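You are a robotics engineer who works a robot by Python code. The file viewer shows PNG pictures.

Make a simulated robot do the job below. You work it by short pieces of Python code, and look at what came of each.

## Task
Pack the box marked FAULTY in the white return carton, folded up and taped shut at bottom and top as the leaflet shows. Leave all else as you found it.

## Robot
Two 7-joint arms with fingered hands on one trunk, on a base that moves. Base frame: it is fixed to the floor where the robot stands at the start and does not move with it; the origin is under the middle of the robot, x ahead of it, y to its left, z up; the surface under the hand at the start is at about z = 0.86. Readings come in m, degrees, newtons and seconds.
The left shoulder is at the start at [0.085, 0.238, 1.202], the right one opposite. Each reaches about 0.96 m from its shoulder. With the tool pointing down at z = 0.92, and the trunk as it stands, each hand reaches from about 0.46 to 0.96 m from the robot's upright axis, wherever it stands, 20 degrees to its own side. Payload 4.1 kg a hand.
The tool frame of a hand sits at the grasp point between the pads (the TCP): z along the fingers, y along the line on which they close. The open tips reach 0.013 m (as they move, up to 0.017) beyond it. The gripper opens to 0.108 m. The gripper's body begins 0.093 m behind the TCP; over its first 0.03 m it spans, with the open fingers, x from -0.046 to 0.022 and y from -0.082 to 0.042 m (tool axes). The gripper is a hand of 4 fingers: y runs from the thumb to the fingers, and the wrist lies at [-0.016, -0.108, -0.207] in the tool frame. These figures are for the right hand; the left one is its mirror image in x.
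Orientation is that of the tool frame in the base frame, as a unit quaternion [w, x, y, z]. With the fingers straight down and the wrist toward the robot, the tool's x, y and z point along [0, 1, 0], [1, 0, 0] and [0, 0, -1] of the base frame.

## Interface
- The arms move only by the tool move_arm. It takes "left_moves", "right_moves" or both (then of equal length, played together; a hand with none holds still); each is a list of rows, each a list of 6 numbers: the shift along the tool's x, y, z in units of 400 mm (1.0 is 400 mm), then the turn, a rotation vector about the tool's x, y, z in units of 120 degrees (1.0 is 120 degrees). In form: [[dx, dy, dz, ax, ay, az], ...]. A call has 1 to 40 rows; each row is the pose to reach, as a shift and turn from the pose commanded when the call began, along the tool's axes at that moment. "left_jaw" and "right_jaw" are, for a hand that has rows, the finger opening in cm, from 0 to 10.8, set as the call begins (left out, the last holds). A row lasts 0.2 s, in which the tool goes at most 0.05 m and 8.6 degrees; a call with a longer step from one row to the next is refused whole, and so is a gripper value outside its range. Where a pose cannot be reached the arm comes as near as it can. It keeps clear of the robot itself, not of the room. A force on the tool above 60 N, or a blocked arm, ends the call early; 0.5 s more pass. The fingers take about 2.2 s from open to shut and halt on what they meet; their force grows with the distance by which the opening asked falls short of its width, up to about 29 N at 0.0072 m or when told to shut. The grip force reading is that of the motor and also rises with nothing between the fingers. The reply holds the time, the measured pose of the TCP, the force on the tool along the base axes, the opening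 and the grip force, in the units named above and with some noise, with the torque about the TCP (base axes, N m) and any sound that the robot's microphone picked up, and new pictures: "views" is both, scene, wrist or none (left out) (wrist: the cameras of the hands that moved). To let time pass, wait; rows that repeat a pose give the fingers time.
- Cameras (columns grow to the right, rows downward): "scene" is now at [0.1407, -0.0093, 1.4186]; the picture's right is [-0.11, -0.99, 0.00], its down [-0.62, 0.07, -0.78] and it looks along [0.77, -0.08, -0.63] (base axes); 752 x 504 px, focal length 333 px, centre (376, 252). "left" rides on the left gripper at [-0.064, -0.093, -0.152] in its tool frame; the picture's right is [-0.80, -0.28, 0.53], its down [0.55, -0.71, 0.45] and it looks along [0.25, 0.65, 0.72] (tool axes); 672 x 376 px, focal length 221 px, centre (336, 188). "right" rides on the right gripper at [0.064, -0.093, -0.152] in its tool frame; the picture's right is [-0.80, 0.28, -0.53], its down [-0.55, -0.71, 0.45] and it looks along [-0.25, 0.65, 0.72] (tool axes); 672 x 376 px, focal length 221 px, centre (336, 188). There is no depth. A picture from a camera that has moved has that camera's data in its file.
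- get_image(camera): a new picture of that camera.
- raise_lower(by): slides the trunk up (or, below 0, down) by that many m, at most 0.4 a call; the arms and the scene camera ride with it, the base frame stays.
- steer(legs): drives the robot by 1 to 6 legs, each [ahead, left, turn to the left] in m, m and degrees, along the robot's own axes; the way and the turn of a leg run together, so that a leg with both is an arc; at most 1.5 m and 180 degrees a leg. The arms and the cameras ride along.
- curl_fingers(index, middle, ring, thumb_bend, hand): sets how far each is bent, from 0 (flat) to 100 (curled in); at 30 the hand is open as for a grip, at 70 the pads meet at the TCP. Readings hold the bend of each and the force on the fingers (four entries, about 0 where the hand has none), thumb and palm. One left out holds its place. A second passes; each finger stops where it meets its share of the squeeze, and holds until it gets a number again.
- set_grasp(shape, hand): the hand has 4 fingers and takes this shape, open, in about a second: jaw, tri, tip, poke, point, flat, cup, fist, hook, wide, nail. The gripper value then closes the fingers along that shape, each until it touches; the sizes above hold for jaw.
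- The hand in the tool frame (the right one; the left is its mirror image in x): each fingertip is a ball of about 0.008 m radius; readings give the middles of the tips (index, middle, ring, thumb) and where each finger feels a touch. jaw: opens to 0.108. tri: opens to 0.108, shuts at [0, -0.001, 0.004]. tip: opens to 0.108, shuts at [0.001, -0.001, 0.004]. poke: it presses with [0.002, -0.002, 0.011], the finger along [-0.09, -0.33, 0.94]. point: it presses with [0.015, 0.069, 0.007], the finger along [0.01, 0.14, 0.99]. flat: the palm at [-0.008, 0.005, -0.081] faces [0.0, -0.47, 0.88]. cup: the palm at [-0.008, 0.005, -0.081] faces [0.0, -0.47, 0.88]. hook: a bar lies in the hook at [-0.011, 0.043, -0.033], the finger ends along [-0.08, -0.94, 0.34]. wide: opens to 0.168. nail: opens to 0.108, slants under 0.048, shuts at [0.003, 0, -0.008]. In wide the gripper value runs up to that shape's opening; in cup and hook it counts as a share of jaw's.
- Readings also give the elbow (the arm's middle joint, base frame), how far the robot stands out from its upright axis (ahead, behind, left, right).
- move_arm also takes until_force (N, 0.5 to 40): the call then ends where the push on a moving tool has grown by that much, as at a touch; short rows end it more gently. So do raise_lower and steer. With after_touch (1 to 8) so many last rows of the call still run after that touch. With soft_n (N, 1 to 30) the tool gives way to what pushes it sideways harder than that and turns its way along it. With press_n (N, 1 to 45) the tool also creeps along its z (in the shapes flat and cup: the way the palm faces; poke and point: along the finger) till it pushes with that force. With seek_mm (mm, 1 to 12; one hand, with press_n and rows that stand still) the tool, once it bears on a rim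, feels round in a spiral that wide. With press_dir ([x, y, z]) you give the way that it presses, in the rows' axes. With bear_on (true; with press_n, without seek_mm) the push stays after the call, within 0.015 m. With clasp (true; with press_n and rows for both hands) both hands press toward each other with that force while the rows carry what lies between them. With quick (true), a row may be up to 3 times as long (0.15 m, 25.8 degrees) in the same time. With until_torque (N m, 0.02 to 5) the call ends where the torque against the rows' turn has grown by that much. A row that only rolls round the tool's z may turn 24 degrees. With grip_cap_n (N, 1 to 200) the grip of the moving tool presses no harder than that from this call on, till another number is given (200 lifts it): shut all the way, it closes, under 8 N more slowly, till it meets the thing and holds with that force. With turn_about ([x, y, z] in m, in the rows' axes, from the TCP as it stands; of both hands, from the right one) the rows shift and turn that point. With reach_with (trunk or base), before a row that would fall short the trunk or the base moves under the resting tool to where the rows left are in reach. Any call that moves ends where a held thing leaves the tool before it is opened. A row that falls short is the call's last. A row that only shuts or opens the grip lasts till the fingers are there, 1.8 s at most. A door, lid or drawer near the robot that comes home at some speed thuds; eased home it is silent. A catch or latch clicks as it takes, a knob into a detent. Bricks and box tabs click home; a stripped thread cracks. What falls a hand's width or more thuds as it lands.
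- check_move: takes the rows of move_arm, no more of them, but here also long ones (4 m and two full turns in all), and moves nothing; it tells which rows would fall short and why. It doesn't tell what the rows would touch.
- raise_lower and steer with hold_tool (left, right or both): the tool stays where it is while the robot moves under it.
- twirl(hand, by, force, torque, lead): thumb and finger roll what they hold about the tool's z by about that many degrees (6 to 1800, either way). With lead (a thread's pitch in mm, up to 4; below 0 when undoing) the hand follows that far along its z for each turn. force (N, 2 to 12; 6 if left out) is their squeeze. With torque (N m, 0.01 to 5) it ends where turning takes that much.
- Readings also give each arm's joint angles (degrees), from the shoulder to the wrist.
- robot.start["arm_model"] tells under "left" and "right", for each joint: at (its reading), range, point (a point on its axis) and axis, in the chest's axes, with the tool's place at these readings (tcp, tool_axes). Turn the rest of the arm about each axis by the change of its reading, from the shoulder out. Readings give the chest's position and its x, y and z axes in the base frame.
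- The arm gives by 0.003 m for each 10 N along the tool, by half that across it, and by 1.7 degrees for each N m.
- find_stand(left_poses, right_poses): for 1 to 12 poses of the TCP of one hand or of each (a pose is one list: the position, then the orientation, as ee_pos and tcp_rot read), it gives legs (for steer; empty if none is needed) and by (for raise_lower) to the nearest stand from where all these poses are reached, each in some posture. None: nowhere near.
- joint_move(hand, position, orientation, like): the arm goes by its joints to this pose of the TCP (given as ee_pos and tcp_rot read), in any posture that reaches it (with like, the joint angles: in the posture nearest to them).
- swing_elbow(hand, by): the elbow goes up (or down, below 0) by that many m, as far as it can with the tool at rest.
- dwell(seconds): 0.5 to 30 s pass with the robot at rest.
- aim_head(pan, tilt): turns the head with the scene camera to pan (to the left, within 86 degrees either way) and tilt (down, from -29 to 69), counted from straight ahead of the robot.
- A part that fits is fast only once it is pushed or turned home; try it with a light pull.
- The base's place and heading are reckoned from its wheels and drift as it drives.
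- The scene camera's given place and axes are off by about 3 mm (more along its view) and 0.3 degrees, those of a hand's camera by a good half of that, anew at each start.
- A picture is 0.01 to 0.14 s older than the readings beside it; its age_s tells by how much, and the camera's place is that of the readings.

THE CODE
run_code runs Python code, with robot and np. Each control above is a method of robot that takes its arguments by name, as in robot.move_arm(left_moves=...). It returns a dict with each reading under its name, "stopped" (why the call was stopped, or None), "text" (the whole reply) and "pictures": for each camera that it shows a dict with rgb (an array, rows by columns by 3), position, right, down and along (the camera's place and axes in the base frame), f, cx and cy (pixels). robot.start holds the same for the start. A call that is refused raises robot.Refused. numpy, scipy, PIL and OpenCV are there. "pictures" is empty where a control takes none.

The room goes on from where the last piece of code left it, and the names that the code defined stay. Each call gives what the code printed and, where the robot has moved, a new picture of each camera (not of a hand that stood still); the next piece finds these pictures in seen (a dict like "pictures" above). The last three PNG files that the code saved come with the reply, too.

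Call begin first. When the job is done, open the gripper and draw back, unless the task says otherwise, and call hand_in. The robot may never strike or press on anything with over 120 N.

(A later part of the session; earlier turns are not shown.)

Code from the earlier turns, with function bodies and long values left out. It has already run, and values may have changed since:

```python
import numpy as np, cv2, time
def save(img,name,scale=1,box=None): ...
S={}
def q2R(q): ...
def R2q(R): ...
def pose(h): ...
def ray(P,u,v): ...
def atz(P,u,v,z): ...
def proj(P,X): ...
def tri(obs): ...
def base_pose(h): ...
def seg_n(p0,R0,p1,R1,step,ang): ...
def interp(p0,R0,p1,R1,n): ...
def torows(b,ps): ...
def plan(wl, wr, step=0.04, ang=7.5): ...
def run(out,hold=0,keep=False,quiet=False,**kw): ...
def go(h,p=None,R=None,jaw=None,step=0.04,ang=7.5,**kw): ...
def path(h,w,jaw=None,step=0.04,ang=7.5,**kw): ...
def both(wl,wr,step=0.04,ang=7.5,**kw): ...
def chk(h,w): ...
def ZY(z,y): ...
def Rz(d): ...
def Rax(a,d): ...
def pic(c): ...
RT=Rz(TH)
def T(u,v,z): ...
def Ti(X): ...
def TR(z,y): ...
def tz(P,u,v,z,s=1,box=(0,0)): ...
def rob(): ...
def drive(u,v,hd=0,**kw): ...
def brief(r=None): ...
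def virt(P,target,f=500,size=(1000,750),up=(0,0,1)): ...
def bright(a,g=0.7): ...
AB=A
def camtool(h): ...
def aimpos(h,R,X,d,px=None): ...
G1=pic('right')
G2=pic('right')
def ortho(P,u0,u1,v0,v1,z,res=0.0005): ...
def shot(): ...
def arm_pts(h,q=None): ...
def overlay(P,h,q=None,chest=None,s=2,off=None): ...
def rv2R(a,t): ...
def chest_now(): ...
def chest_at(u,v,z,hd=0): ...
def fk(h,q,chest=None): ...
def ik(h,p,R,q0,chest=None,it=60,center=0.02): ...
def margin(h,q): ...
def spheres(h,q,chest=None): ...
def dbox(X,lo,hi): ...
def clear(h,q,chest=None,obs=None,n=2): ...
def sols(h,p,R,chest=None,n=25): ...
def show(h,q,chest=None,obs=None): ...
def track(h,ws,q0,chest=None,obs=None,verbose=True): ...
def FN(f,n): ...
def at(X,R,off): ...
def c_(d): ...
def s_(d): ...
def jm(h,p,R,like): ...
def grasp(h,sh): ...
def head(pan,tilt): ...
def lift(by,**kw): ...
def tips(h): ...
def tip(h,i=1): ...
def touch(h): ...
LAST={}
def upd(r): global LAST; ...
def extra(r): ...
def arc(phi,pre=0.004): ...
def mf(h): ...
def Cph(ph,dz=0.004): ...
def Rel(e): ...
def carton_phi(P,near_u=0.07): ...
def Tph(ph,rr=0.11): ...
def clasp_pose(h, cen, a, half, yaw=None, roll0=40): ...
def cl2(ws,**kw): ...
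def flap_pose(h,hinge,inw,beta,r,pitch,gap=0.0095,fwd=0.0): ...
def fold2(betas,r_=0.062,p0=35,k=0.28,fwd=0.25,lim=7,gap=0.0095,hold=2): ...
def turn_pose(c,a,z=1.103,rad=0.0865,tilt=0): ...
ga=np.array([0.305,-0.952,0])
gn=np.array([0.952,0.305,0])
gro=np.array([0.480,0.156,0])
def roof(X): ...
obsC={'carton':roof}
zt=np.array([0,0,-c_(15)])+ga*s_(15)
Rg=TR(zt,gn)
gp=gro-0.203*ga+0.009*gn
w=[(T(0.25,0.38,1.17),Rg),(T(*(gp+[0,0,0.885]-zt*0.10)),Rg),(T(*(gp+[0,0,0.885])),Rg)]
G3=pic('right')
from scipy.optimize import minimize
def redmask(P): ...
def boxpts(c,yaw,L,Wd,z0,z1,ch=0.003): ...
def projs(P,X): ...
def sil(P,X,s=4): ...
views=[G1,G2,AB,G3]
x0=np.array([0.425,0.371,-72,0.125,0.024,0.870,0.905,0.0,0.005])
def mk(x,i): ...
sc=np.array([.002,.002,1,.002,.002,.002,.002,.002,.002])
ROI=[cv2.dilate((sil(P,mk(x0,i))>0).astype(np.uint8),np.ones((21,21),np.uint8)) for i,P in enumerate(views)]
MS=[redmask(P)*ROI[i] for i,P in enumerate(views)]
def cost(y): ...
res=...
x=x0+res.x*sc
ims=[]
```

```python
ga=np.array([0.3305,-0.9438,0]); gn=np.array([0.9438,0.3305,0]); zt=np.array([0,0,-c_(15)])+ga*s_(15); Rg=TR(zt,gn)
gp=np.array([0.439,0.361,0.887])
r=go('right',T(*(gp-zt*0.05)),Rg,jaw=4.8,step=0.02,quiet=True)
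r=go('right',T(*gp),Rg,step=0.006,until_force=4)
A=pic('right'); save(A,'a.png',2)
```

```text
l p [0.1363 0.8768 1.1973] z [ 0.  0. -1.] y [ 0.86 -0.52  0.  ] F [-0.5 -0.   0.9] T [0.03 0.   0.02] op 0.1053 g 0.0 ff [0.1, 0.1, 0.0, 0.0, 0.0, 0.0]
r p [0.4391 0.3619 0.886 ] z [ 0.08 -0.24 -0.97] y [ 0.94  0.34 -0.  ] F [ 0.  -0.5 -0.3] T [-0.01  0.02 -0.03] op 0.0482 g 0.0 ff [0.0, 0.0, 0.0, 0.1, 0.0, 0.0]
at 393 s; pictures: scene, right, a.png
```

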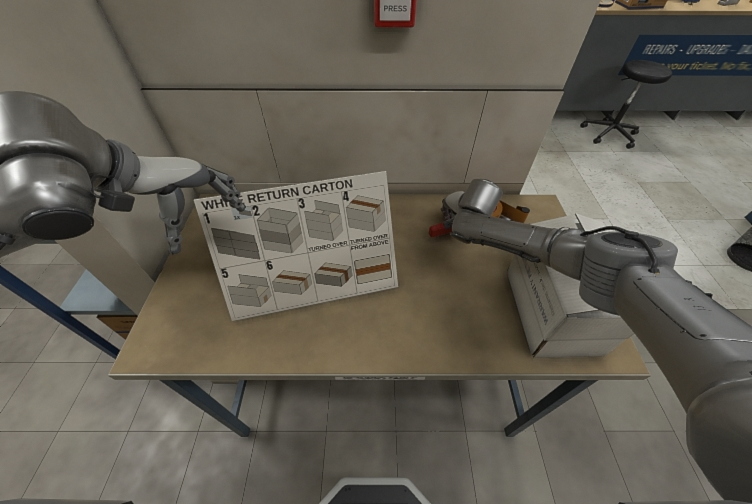

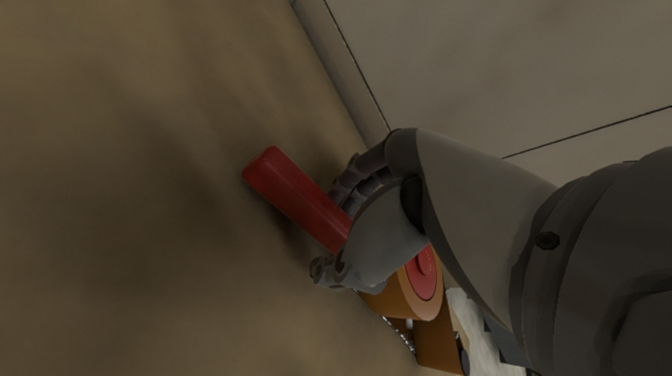

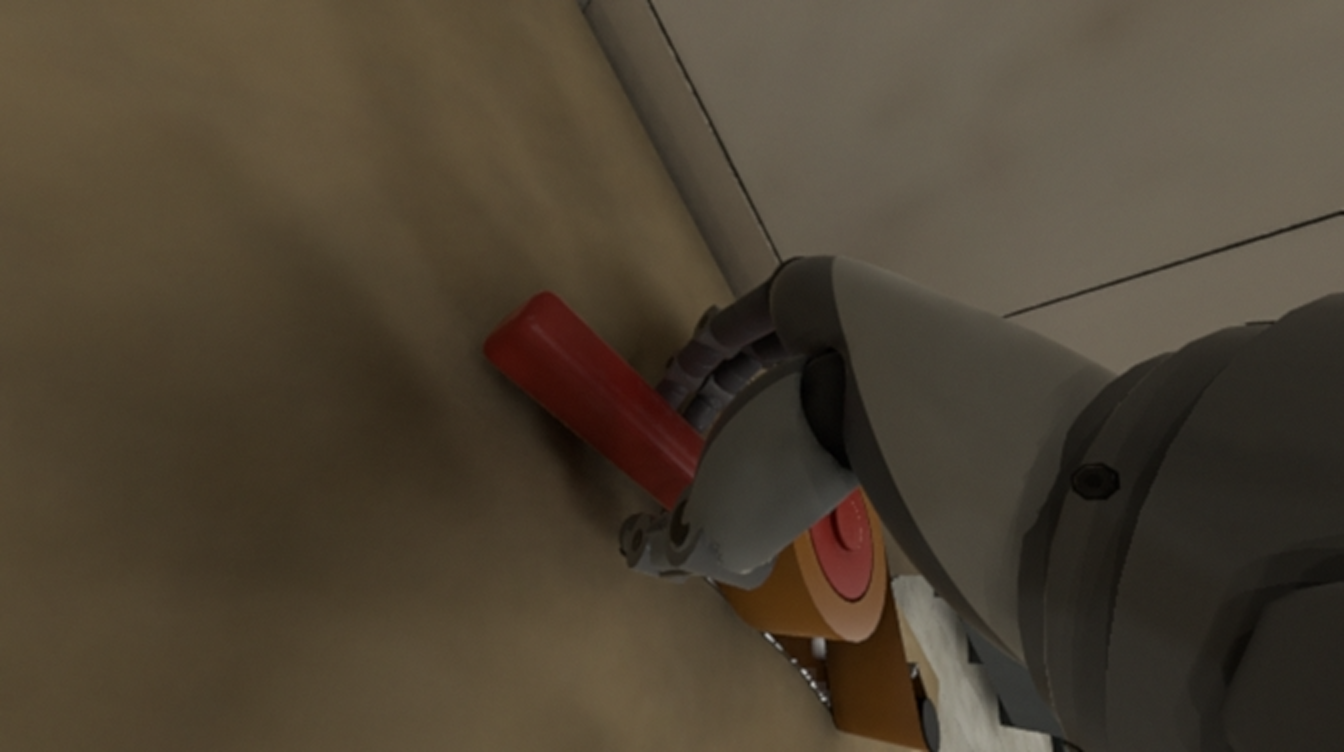

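```python
def mt(h):
    return (RT.T@np.array(LAST.get(h+'_mean torque',S[h+'_ft_torque']))).round(3)
r=go('right',T(*gp),Rg,jaw=0,hold=8,grip_cap_n=200,keep=True); print(S['right_fingertips'],S['right_touch'])
GA=pic('right'); GRIP0=pose('right')
for dz in(0.005,0.012,0.025):
    r=go('right',T(*(gp+[0,0,dz])),Rg,step=0.003,hold=3,keep=True,quiet=True); print(dz,r['stopped'],mf('right'),mt('right'),S['right_finger forces'],S['right_opening'])
GB=pic('right'); save(np.hstack([bright(GA['rgb'])[100:,200:520],bright(GB['rgb'])[100:,200:520]]),'a.png',2.4)
```

```text
l p [0.1365 0.8768 1.1972] z [ 0.  0. -1.] y [ 0.86 -0.52  0.  ] F [-0.8  0.1 -0.2] T [0.01 0.03 0.01] op 0.1053 g 0.0 ff [0.0, 0.0, 0.1, 0.0, 0.1, 0.1]
r p [0.438  0.3598 0.8866] z [ 0.09 -0.24 -0.97] y [0.94 0.33 0.  ] F [-0.5 -0.3  0.2] T [0.04 0.02 0.09] op 0.0193 g 29.3 ff [14.6, 6.7, 2.6, 0.0, 24.0, 0.0]
  + left_mean force : [0.04, 0.06, 0.06]
  + right_mean force : [0.53, 0.13, 0.43]
  touch r [[0.447, 0.37, 0.881], [0.452, 0.355, 0.885], [0.457, 0.34, 0.893], [0.429, 0.356, 0.885]]
[[0.0082, 0.0163, 0.0044], [-0.0093, 0.0168, 0.0043], [-0.0268, 0.0185, 0.0003], [-0.0006, -0.0144, 0.0016]] [[0.0081, 0.0123, 0.0035], [-0.009, 0.0118, 0.0037], [-0.026, 0.0112, 0.0008], [-0.0003, -0.0098, 0.002]]
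0.005 None [ 0.51 -0.15 -2.73] [0.043 0.127 0.12 ] [14.6, 7.9, 3.4, 0.0, 25.1, 0.0] 0.0167
0.012 None [ 0.48 -0.33 -3.29] [0.107 0.155 0.07 ] [14.5, 8.1, 3.8, 0.0, 26.0, 0.1] 0.0163
0.025 None [ 0.15  0.13 -2.95] [0.139 0.158 0.06 ] [14.6, 7.7, 3.4, 0.0, 25.3, 0.0] 0.0162
at 400 s; pictures: scene, right, a.png
```

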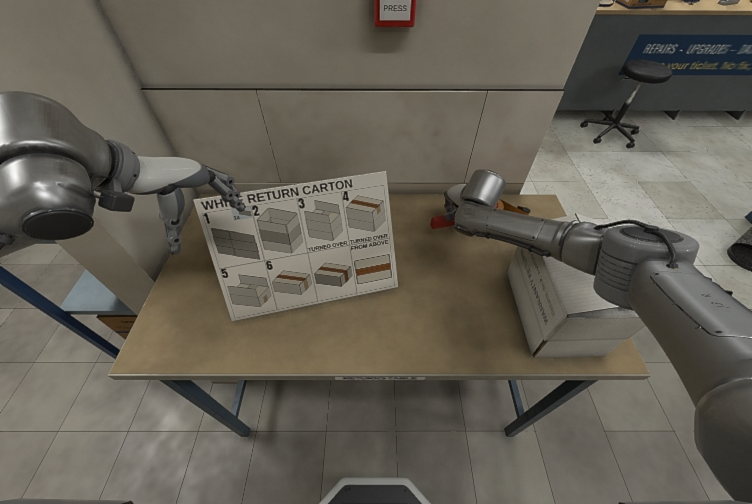

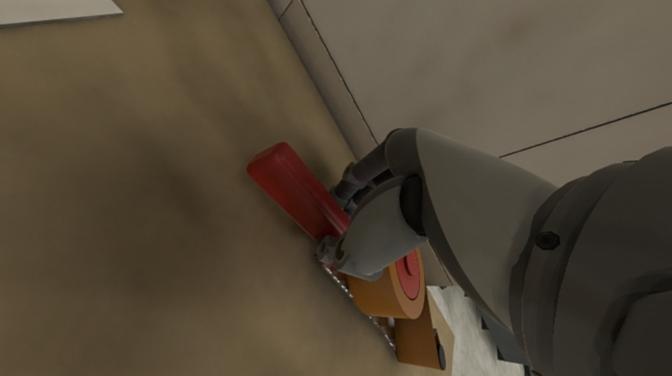

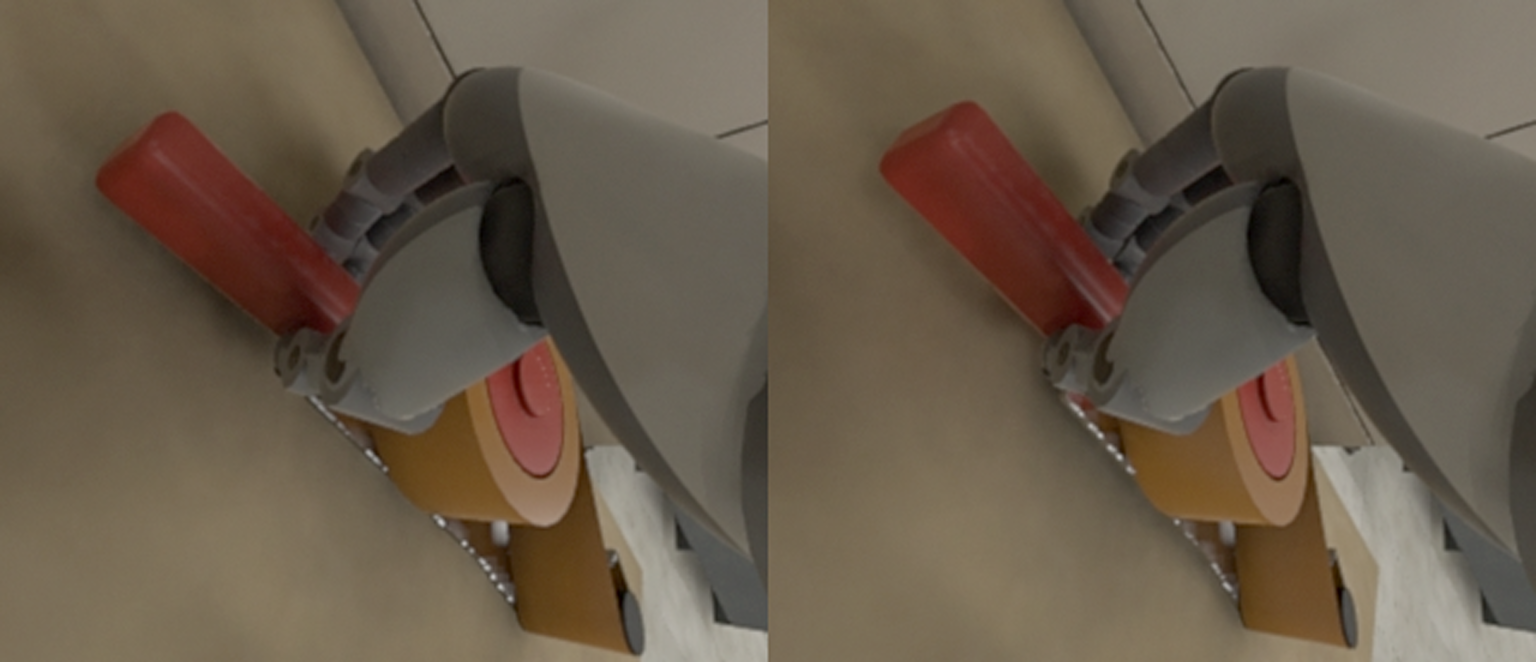

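```python
r=go('right',T(*(gp+[0,0,0.0])),Rg,step=0.004,hold=2,keep=True,quiet=True); print(mf('right'),mt('right'))
PS=head(15,42)
cam=Ti(PS['position']); Xh=np.array([0.03,0.66,1.33]); xd=Xh-cam; xd/=np.linalg.norm(xd)   # left hand: index side (-x) toward camera
hd=np.array([0,-1.,0]); hd-=xd*(hd@xd); hd/=np.linalg.norm(hd); side=np.cross(hd,xd)
Rl=TR(0.795*hd-0.607*side,0.607*hd+0.795*side); print((RT.T@Rl).round(2))
pl=T(*Xh)+Rl@[0,0,0.06]
track('left',[(pl,Rl)],S['left_joint angles'])
r=go('left',pl,Rl)
def toolview(P,h,plane_x=0.0,res=0.0004,yr=(-0.09,0.13),zr=(-0.16,0.04)):
    p,R=pose(h); W=int((yr[1]-yr[0])/res); Hh=int((zr[1]-zr[0])/res)
    yy,zz=np.meshgrid(yr[0]+np.arange(W)*res,zr[0]+np.arange(Hh)*res)
    X=p+np.stack([np.full_like(yy,plane_x),yy,zz],-1)@R.T
    uv=projs(P,X.reshape(-1,3)).reshape(Hh,W,2).astype(np.float32)
    im=bright(cv2.remap(np.ascontiguousarray(P['rgb']),uv[...,0],uv[...,1],cv2.INTER_CUBIC))
    for y in np.arange(-0.08,0.121,0.02):
        x=int((y-yr[0])/res); cv2.putText(im,'%d'%round(y*100),(x-5,12),0,0.4,(0,0,255),1)
        for z in np.arange(-0.14,0.021,0.02):
            v=int((z-zr[0])/res); cv2.drawMarker(im,(x,v),(0,0,255),cv2.MARKER_CROSS,5,1); cv2.putText(im,'%d'%round(z*100),(2,v+4),0,0.4,(0,0,255),1)
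    for t,cc in zip(S[h+'_fingertips'],[(255,0,0),(0,255,0),(255,255,0),(255,0,255)]): cv2.circle(im,(int((t[1]-yr[0])/res),int((t[2]-zr[0])/res)),3,cc,-1)
    return im
grasp('left','hook'); ims=[]
for j in(10.8,8,6,4,2,0):
    r=go('left',pl,Rl,jaw=j,hold=6,quiet=True); print(j,S['left_fingertips'],S['left_bend'],S['left_finger forces']); ims.append(toolview(pic('scene'),'left',-0.005))
save(np.vstack([np.hstack(ims[:3]),np.hstack(ims[3:])]),'a.png')
```

```text
[-1.41  2.18 -0.07] [-0.058 -0.068  0.03 ]
[[ 0.71  0.6  -0.38]
 [ 0.09 -0.6  -0.79]
 [-0.7   0.52 -0.48]]
l [0.007 0.613 1.301] [ 20.  11.   1. 144.  88. -82.  30.] m 0 err 0.009 elb [-0.14  0.9   1.05] (0.165, 'elbow', 'table')
l p [0.0082 0.614  1.2993] z [-0.38 -0.79 -0.49] y [ 0.6  -0.61  0.52] F [-0.1 -0.6 -0.3] T [-0.   -0.02  0.01] op 0.1052 g 0.1 ff [0.0, 0.1, 0.0, 0.0, 0.0, 0.0]
r p [0.439  0.3599 0.8871] z [ 0.09 -0.25 -0.97] y [0.95 0.33 0.  ] F [-0.4 -0.8 -0.6] T [ 0.   -0.05 -0.03] op 0.0169 g 29.5 ff [13.6, 7.9, 3.4, 0.0, 24.9, 0.0]
  touch r [[0.447, 0.371, 0.881], [0.453, 0.353, 0.887], [0.458, 0.337, 0.895], [0.429, 0.356, 0.885]]
10.8 [[-0.0091, 0.0497, -0.013], [0.011, 0.0408, -0.0101], [0.0303, 0.0346, -0.0166], [-0.0121, 0.0447, -0.0194]] [43.0, 52.0, 57.0, 74.0] [0.0, 0.1, 0.1, 0.0, 0.1, 0.0]
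8 [[-0.007, 0.0485, -0.015], [0.0121, 0.0233, -0.0198], [0.0293, 0.0177, -0.026], [-0.0109, 0.0419, -0.0199]] [46.0, 71.0, 73.0, 77.0] [0.1, 0.1, 0.1, 0.0, 0.0, 0.0]
6 [[-0.0068, 0.048, -0.0162], [0.01, 0.012, -0.0329], [0.0282, 0.0088, -0.0355], [-0.0109, 0.0419, -0.0199]] [46.0, 80.0, 79.0, 79.0] [0.0, 0.0, 0.0, 0.1, 0.1, 0.0]
4 [[-0.0056, 0.0493, -0.0178], [0.0112, 0.0054, -0.0484], [0.0299, 0.0019, -0.052], [-0.012, 0.0428, -0.0212]] [45.0, 90.0, 89.0, 80.0] [0.1, 0.0, 0.1, 0.1, 0.1, 0.0]
2 [[-0.0066, 0.049, -0.0184], [0.0104, 0.0018, -0.0642], [0.0289, 0.0013, -0.0639], [-0.012, 0.0428, -0.0212]] [45.0, 100.0, 98.0, 82.0] [0.0, 0.1, 0.0, 0.1, 0.0, 0.1]
0 [[-0.0066, 0.049, -0.0184], [0.0115, -0.0017, -0.073], [0.0287, -0.0032, -0.0733], [-0.012, 0.0428, -0.0212]] [45.0, 100.0, 100.0, 82.0] [0.0, 0.0, 0.0, 0.0, 0.0, 0.0]
at 422 s; pictures: scene, right, left, a.png
```

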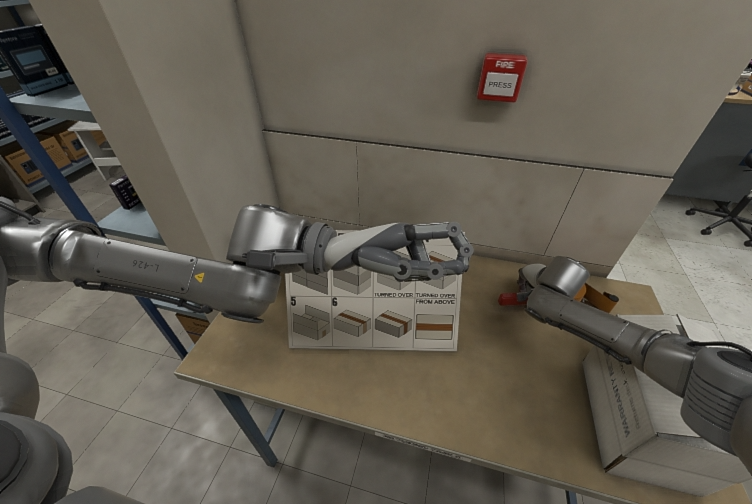

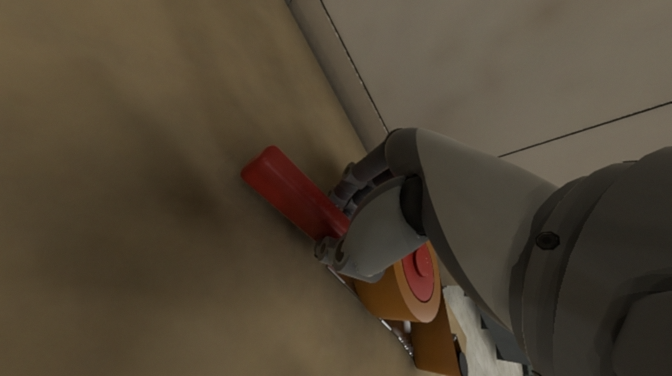

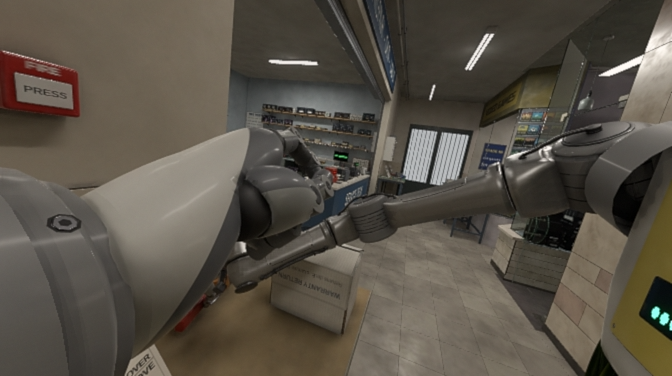

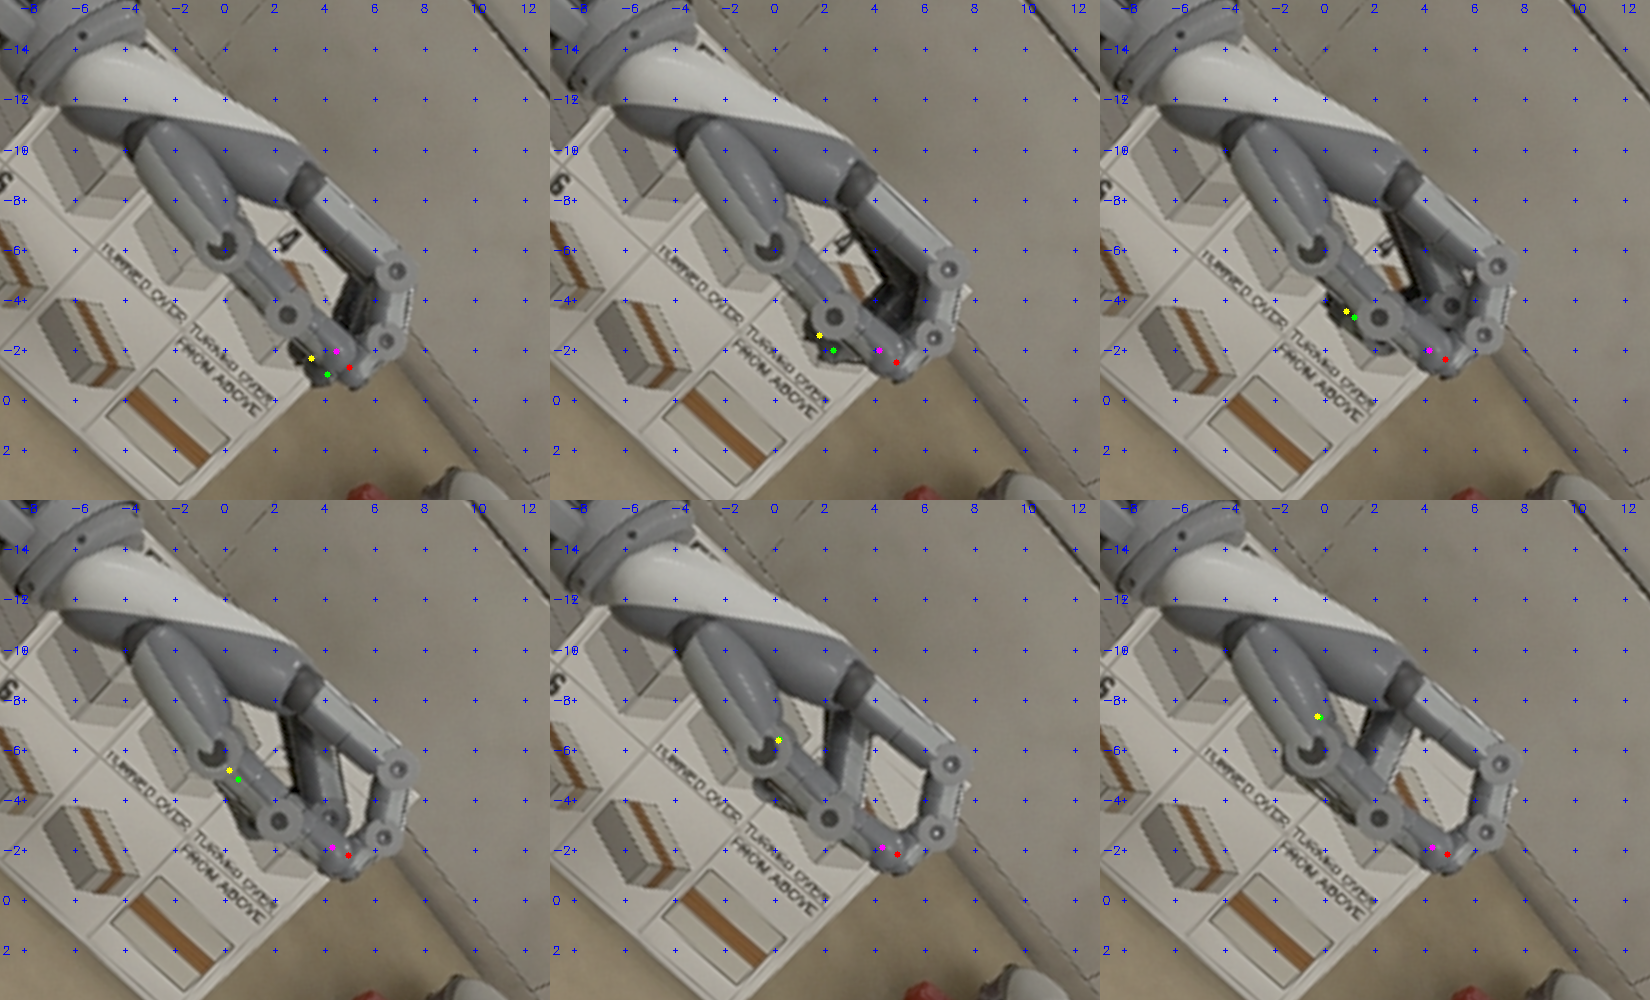

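```python
grasp('left','jaw'); ims=[toolview(pic('scene'),'left',-0.005)]
def curl(h,f=None,t=None,**k):
    a={}
    if f is not None:
        f=[f]*3 if np.isscalar(f) else f; a=dict(index=f[0],middle=f[1],ring=f[2])
    if t is not None: a['thumb_bend']=t
    return upd(robot.curl_fingers(hand=h,**a))
for f,t in[(55,30),(70,30),(80,30),(90,30),(100,30),(30,70),(30,85),(30,100)]:
    curl('left',f,t); r=upd(robot.dwell(seconds=0.8)); print(f,t,S['left_fingertips'],S['left_bend']); ims.append(toolview(pic('scene'),'left',-0.005))
save(np.vstack([np.hstack(ims[:3]),np.hstack(ims[3:6]),np.hstack(ims[6:])]),'a.png')
```

```text
55 30 [[-0.0089, 0.0285, 0.0046], [0.01, 0.0278, 0.0038], [0.0268, 0.028, -0.0007], [0.0075, -0.0625, 0.002]] [55.0, 55.0, 55.0, 33.0]
70 30 [[-0.0095, 0.0079, 0.0045], [0.0092, 0.0074, 0.0041], [0.0268, 0.0069, -0.0001], [0.0063, -0.0607, 0.0017]] [70.0, 70.0, 70.0, 33.0]
80 30 [[-0.0039, -0.0126, -0.0143], [0.0107, -0.0102, -0.0183], [0.0271, -0.0121, -0.0212], [0.0063, -0.0607, 0.0017]] [80.0, 80.0, 80.0, 34.0]
90 30 [[-0.0041, -0.0165, -0.0413], [0.0108, -0.0154, -0.0417], [0.0258, -0.0186, -0.0471], [0.0074, -0.0616, 0.0017]] [90.0, 90.0, 90.0, 19.0]
100 30 [[-0.0059, -0.0043, -0.0627], [0.0097, -0.0076, -0.0621], [0.0265, -0.01, -0.0677], [0.006, -0.0607, 0.0023]] [100.0, 100.0, 100.0, 20.0]
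30 70 [[-0.0067, 0.0098, -0.0188], [0.01, 0.0349, -0.0094], [0.0277, 0.0253, -0.0167], [-0.0008, -0.011, 0.0036]] [76.0, 57.0, 66.0, 71.0]
30 85 [[-0.0076, 0.0285, -0.0005], [0.0104, 0.0619, 0.0046], [0.0273, 0.059, 0.0], [-0.0066, 0.0179, -0.0104]] [58.0, 30.0, 32.0, 84.0]
30 100 [[-0.0098, 0.0596, 0.0039], [0.0104, 0.0619, 0.0046], [0.0276, 0.0621, 0.0], [-0.0123, 0.0375, -0.03]] [32.0, 30.0, 30.0, 99.0]
at 442 s; pictures: scene, left, a.png
```

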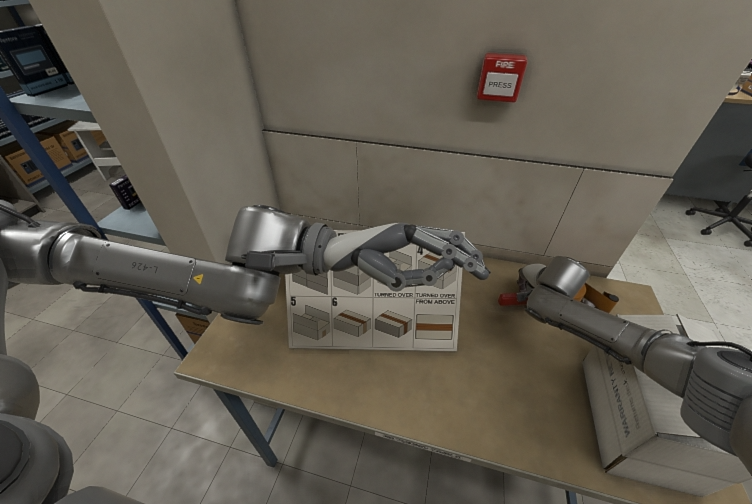

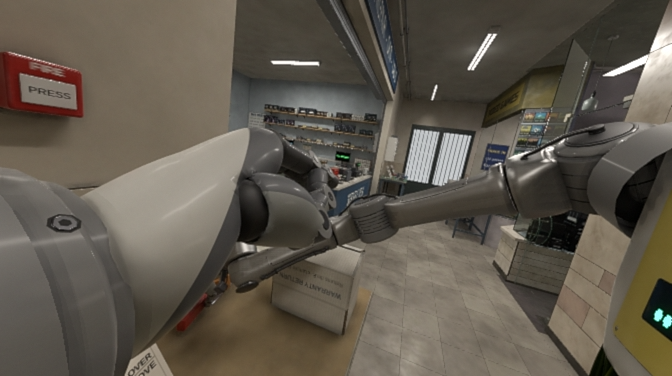

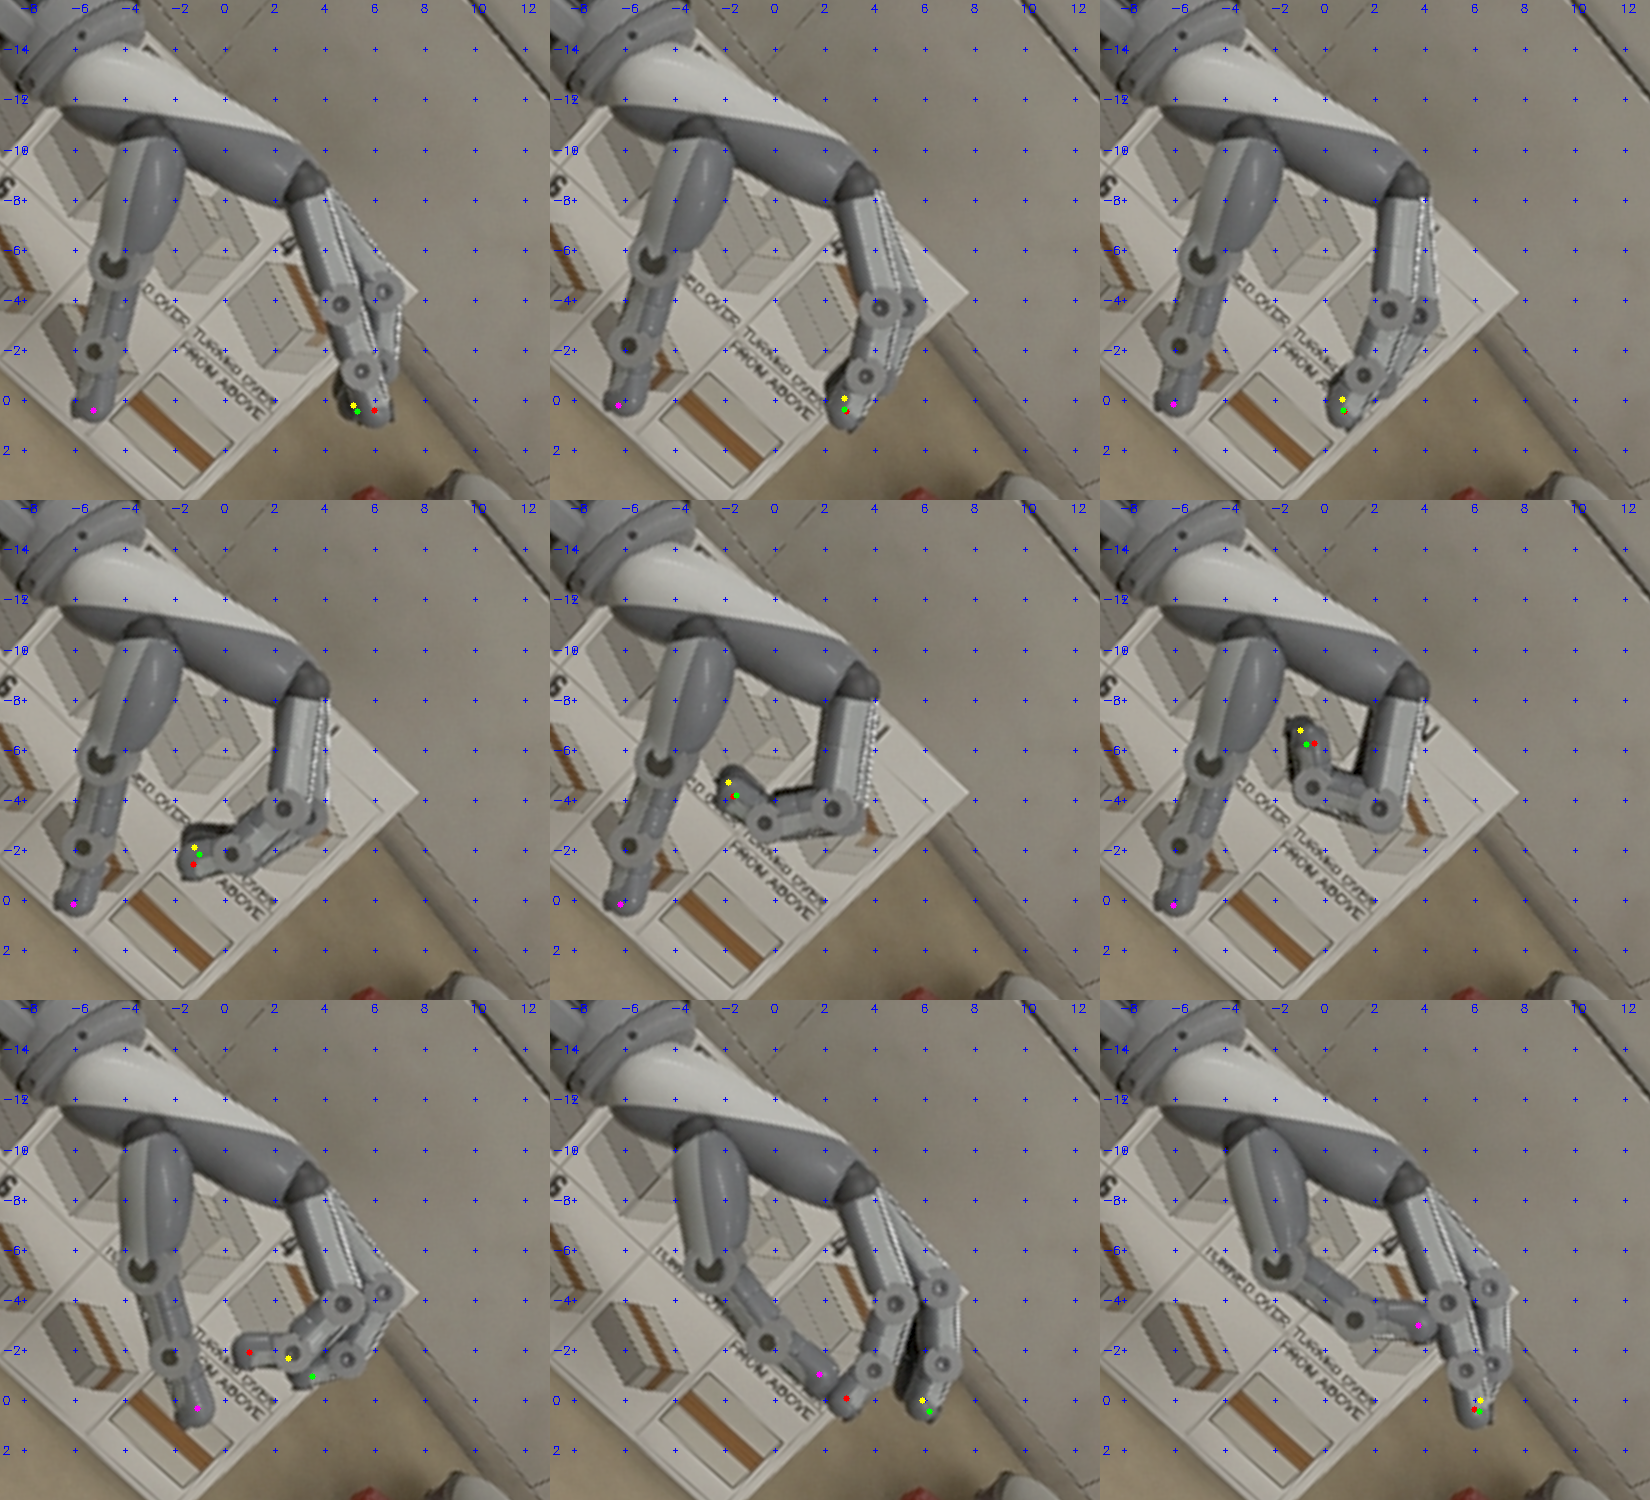

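```python
grasp('left','jaw')
r=go('left',T(0.10,0.88,1.22),TR([0,0,-1],[1,-0.6,0]),quiet=True)
def drag_pose(u,v,yaw,z=0.888): return T(u,v,z),Rz(yaw+70.7)@Rg
w=[drag_pose(0.38,0.40,-52),drag_pose(0.31,0.425,-28),drag_pose(0.22,0.43,-10),drag_pose(0.12,0.43,0)]
q=track('right',w,S['right_joint angles'],obs=obsC)
ch=chest_at(-0.55,0.60,1.38)
for q in sols('right',*drag_pose(-0.033,0.43,0),ch)[:3]: show('right',q,ch,obsC)
for q in sols('right',T(-0.058,0.421,0.826),TR([0,0,-1],[0,1,0]),ch)[:3]: show('right',q,ch,obsC)
print(Ti(S['chest position']))
```

```text
r [0.38  0.4   0.888] [ 53.  38. -81.  71.  35. -31.  30.] m 57 err 0.0 elb [0.   0.2  1.22] (0.05, 'fore', 'carton')
r [0.31  0.425 0.888] [ 56.  46. -90.  85.  44. -20.  11.] m 57 err 0.0 elb [-0.    0.16  1.26] (0.046, 'fore', 'carton')
r [0.22  0.43  0.888] [ 57.  53. -98.  99.  48. -14.  -3.] m 45 err 0.0 elb [-0.02  0.12  1.29] (0.034, 'wrist', 'carton')
r [0.12  0.43  0.888] [ 50.  60. -96. 113.  41. -17.  -8.] m 31 err 0.0 elb [-0.07  0.08  1.28] (0.028, 'wrist', 'carton')
r [ 35.  55. -64.  91. -88.  35. 108.] m 53.0 elb [-0.28  0.09  1.2 ] wr [-0.07  0.32  1.09] [(0.041, 'wrist', 'carton'), (0.094, 'palm', 'table')]
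r [ 56.  58. -99.  93. -61.  13.  96.] m 48.0 elb [-0.21  0.09  1.29] wr [-0.07  0.32  1.09] [(0.053, 'wrist', 'carton'), (0.094, 'palm', 'table')]
r [  62.   58. -111.   96.  -36.    5.   74.] m 36.0 elb [-0.2   0.1   1.31] wr [-0.07  0.32  1.09] [(0.078, 'wrist', 'carton'), (0.094, 'palm', 'table')]
r [ 33.  48. -64.  77. -78.  46. 100.] m 67.0 elb [-0.27  0.12  1.17] wr [-0.04  0.31  1.03] [(0.029, 'wrist', 'carton'), (0.041, 'palm', 'table')]
r [ 18.  38. -40. 100.  70. -65. -55.] m 44.0 elb [-0.34  0.15  1.09] wr [-0.04  0.31  1.03] [(0.041, 'palm', 'table'), (0.047, 'wrist', 'carton')]
r [ 37.  52. -72. 101.  83. -40. -47.] m 43.0 elb [-0.26  0.1   1.2 ] wr [-0.04  0.31  1.03] [(0.041, 'palm', 'table'), (0.047, 'wrist', 'carton')]
[-0.3775  0.6007  1.388 ]
at 446 s; pictures: scene, left
```

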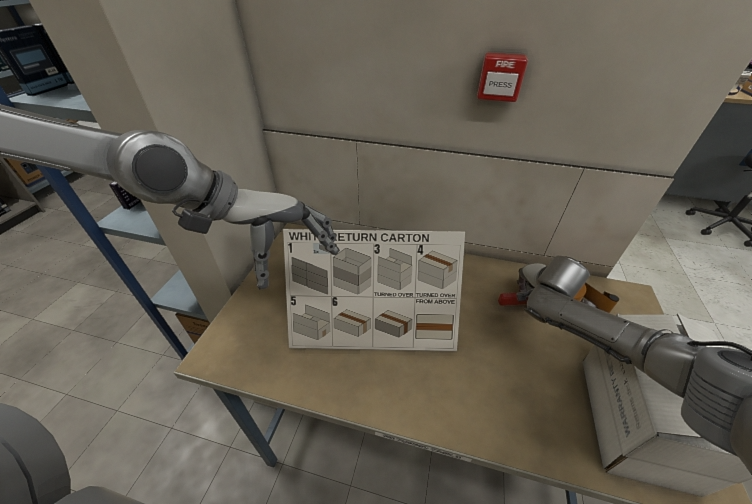

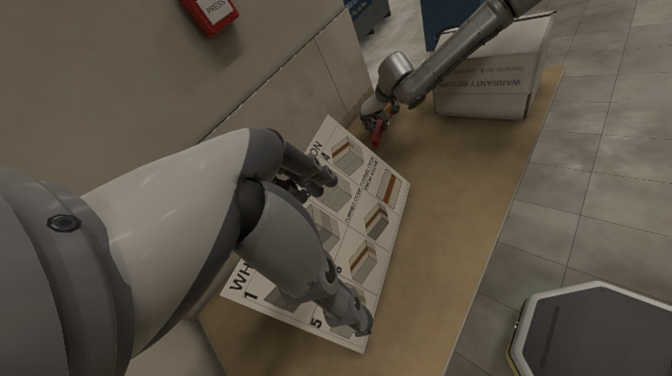

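```python
PS=head(-15,48)
for k in range(3):
    r=path('right',[w[k]],step=0.012,ang=3,hold=1,quiet=True,keep=True); print(r['stopped'],mf('right'),mt('right'),S['right_finger forces'],clear('right',S['right_joint angles'],obs=obsC))
    if r['stopped'] or np.linalg.norm(mf('right'))>8: break
```

```text
None [ 1.26 -2.18 -2.  ] [-0.012 -0.049 -0.12 ] [14.5, 6.7, 2.7, 0.0, 23.9, 0.1] [(0.049, 'fore', 'carton'), (0.09, 'palm', 'table')]
None [ 0.92 -1.13 -1.7 ] [ 0.013 -0.005 -0.19 ] [15.3, 6.5, 1.9, 0.1, 24.5, 0.0] [(0.046, 'fore', 'carton'), (0.084, 'palm', 'leaflet')]
None [ 0.54 -0.75 -2.1 ] [-0.004  0.009 -0.04 ] [14.9, 6.7, 2.3, 0.0, 24.2, 0.0] [(0.034, 'fore', 'carton'), (0.09, 'palm', 'table')]
at 454 s; pictures: scene, right
```

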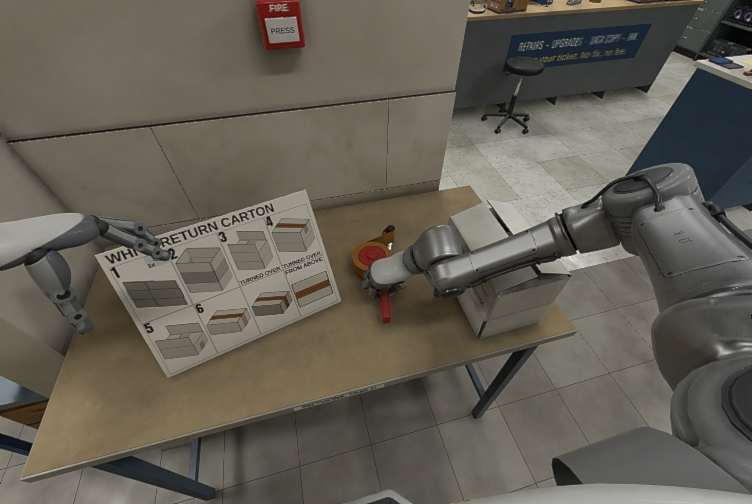

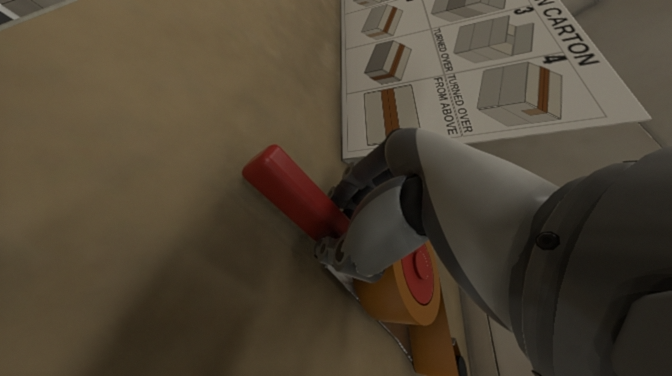

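```python
r=drive(-0.55,0.60,0,hold_tool='right'); brief(r)
w=[drag_pose(0.12,0.435,-4),drag_pose(0.04,0.45,0),drag_pose(0.0,0.46,0)]
q=track('right',w,S['right_joint angles'],obs=obsC)
r=path('right',w,step=0.012,ang=3,hold=1,keep=True)
PS=head(-8,50); save(ortho(PS,-0.15,0.30,0.2,0.65,0.915),'a.png'); save(ortho(PS,-0.15,0.30,0.2,0.65,0.859),'b.png')
```

```text
robot (array([-0.5483,  0.5973]), 0.1999999999999993) None
l p [-0.0775  0.8354  1.2337] z [-0.05 -0.18 -0.98] y [ 0.81 -0.59  0.07] F [-0.9  0.1 -1. ] T [ 0.03 -0.03  0.  ] op 0.105 g 0.1 ff [0.0, 0.0, 0.1, 0.1, 0.1, 0.0]
r p [0.2202 0.4288 0.8899] z [ 0.25 -0.04 -0.97] y [0.17 0.98 0.  ] F [-1.2 -0.6 -1.5] T [ 0.02 -0.   -0.02] op 0.0172 g 29.3 ff [15.2, 7.0, 2.3, 0.0, 25.2, 0.0]
  touch r [[0.215, 0.44, 0.884], [0.231, 0.437, 0.889], [0.247, 0.434, 0.898], [0.219, 0.418, 0.888]]
r [0.12  0.435 0.888] [  75.   43. -126.   80.   39.   12.   20.] m 8 err 0.0 elb [-0.12  0.2   1.34] (0.008, 'wrist', 'carton')
r [0.04  0.45  0.888] [  69.   50. -117.   96.   32.    0.   15.] m 24 err 0.0 elb [-0.15  0.15  1.33] (0.031, 'wrist', 'carton')
r [0.    0.46  0.888] [  63.   53. -110.  104.   28.   -8.   13.] m 34 err 0.0 elb [-0.17  0.13  1.31] (0.068, 'wrist', 'carton')
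l p [-0.0786  0.8345  1.2325] z [-0.05 -0.18 -0.98] y [ 0.81 -0.59  0.07] F [-0.1  0.6 -0.2] T [-0.    0.03  0.  ] op 0.105 g 0.1 ff [0.0, 0.1, 0.1, 0.1, 0.0, 0.0]
r p [-0.0005  0.4603  0.888 ] z [ 0.26 -0.   -0.96] y [0.01 1.   0.  ] F [ 2.5 -1.1  1.1] T [ 0.08 -0.05 -0.11] op 0.0169 g 28.7 ff [16.1, 6.7, 1.5, 0.0, 25.3, 0.0]
  touch r [[-0.007, 0.472, 0.883], [0.01, 0.47, 0.888], [0.026, 0.469, 0.896], [-0.0, 0.449, 0.886]]
at 465 s; pictures: scene, right, left, a.png, b.png
```

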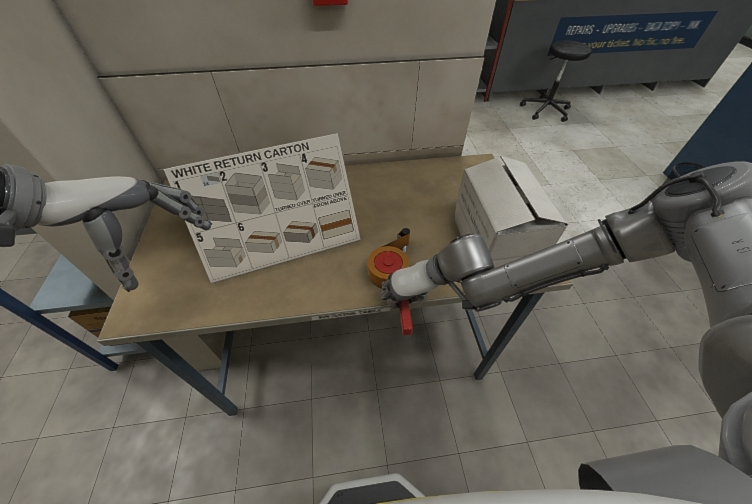

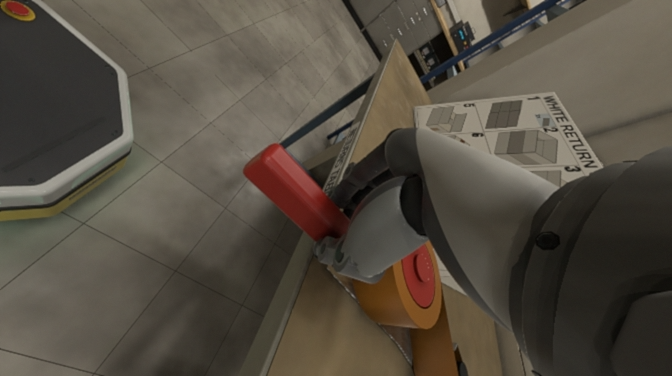

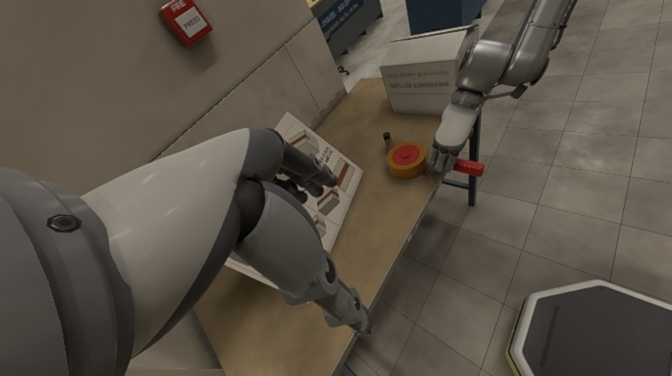

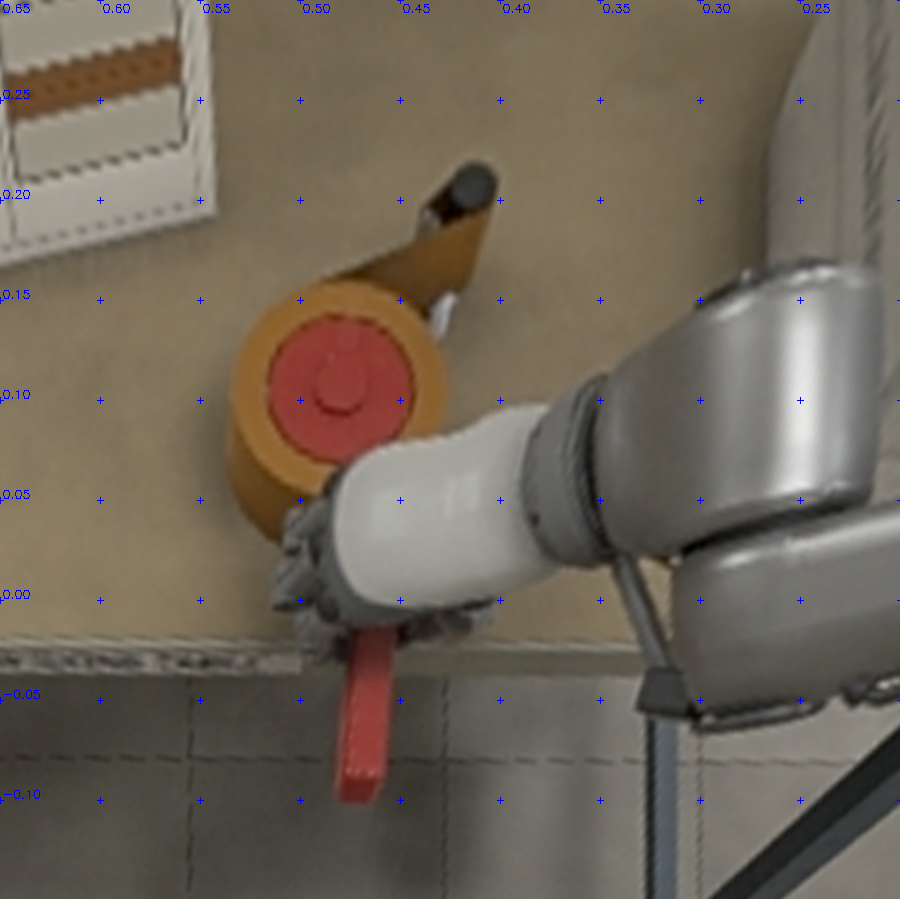

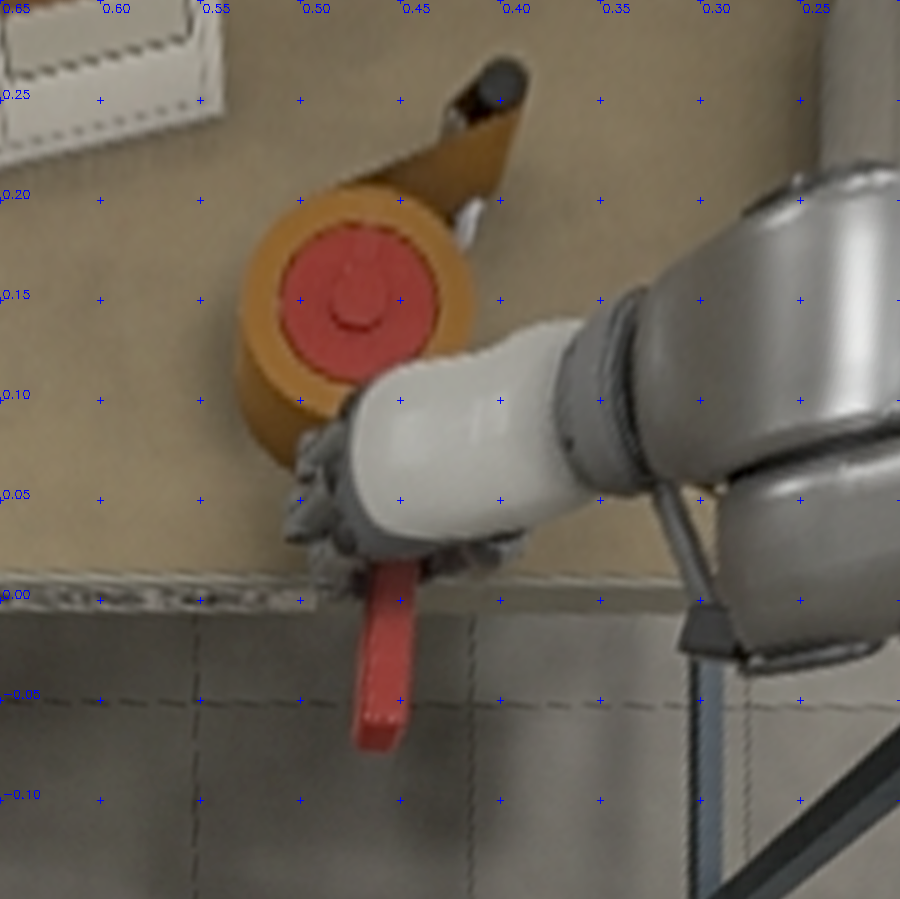

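```python
r=path('right',[drag_pose(-0.026,0.462,2,0.8875)],step=0.006,ang=2,hold=3,keep=True,quiet=True); print(mf('right'),mt('right'))
p,R=pose('right')
r=go('right',p,R,jaw=5,hold=6,quiet=True)
H1=pic('right')
r=go('right',p+RT@[-0.02,0,0.09],R,step=0.015,quiet=True)
H2=pic('right')
Rd=TR([0,0,-1],[0,1,0])
r=go('right',T(-0.06,0.44,0.97),Rd,jaw=7)
H3=pic('right'); PS=pic('scene')
save(ortho(H3,-0.16,0.24,0.33,0.60,0.907,0.0005),'a.png');save(ortho(H2,-0.16,0.24,0.33,0.60,0.907,0.0005),'b.png'); save(ortho(H3,-0.16,0.24,0.33,0.60,0.859,0.0005),'c.png')
```

```text
[ 2.22 -0.21 -0.08] [ 0.049 -0.012 -0.1  ]
l p [-0.0779  0.8362  1.2316] z [-0.05 -0.18 -0.98] y [ 0.81 -0.59  0.07] F [ 0.  -0.3 -0.7] T [-0.01 -0.    0.03] op 0.105 g 0.1 ff [0.1, 0.0, 0.0, 0.1, 0.0, 0.0]
r p [-0.0593  0.4404  0.9719] z [ 0.  0. -1.] y [0. 1. 0.] F [-0.5 -0.3  0.1] T [0.   0.   0.03] op 0.0686 g 0.2 ff [0.0, 0.2, 0.1, 0.0, 0.0, 0.0]
at 472 s; pictures: scene, right, a.png, b.png, c.png
```

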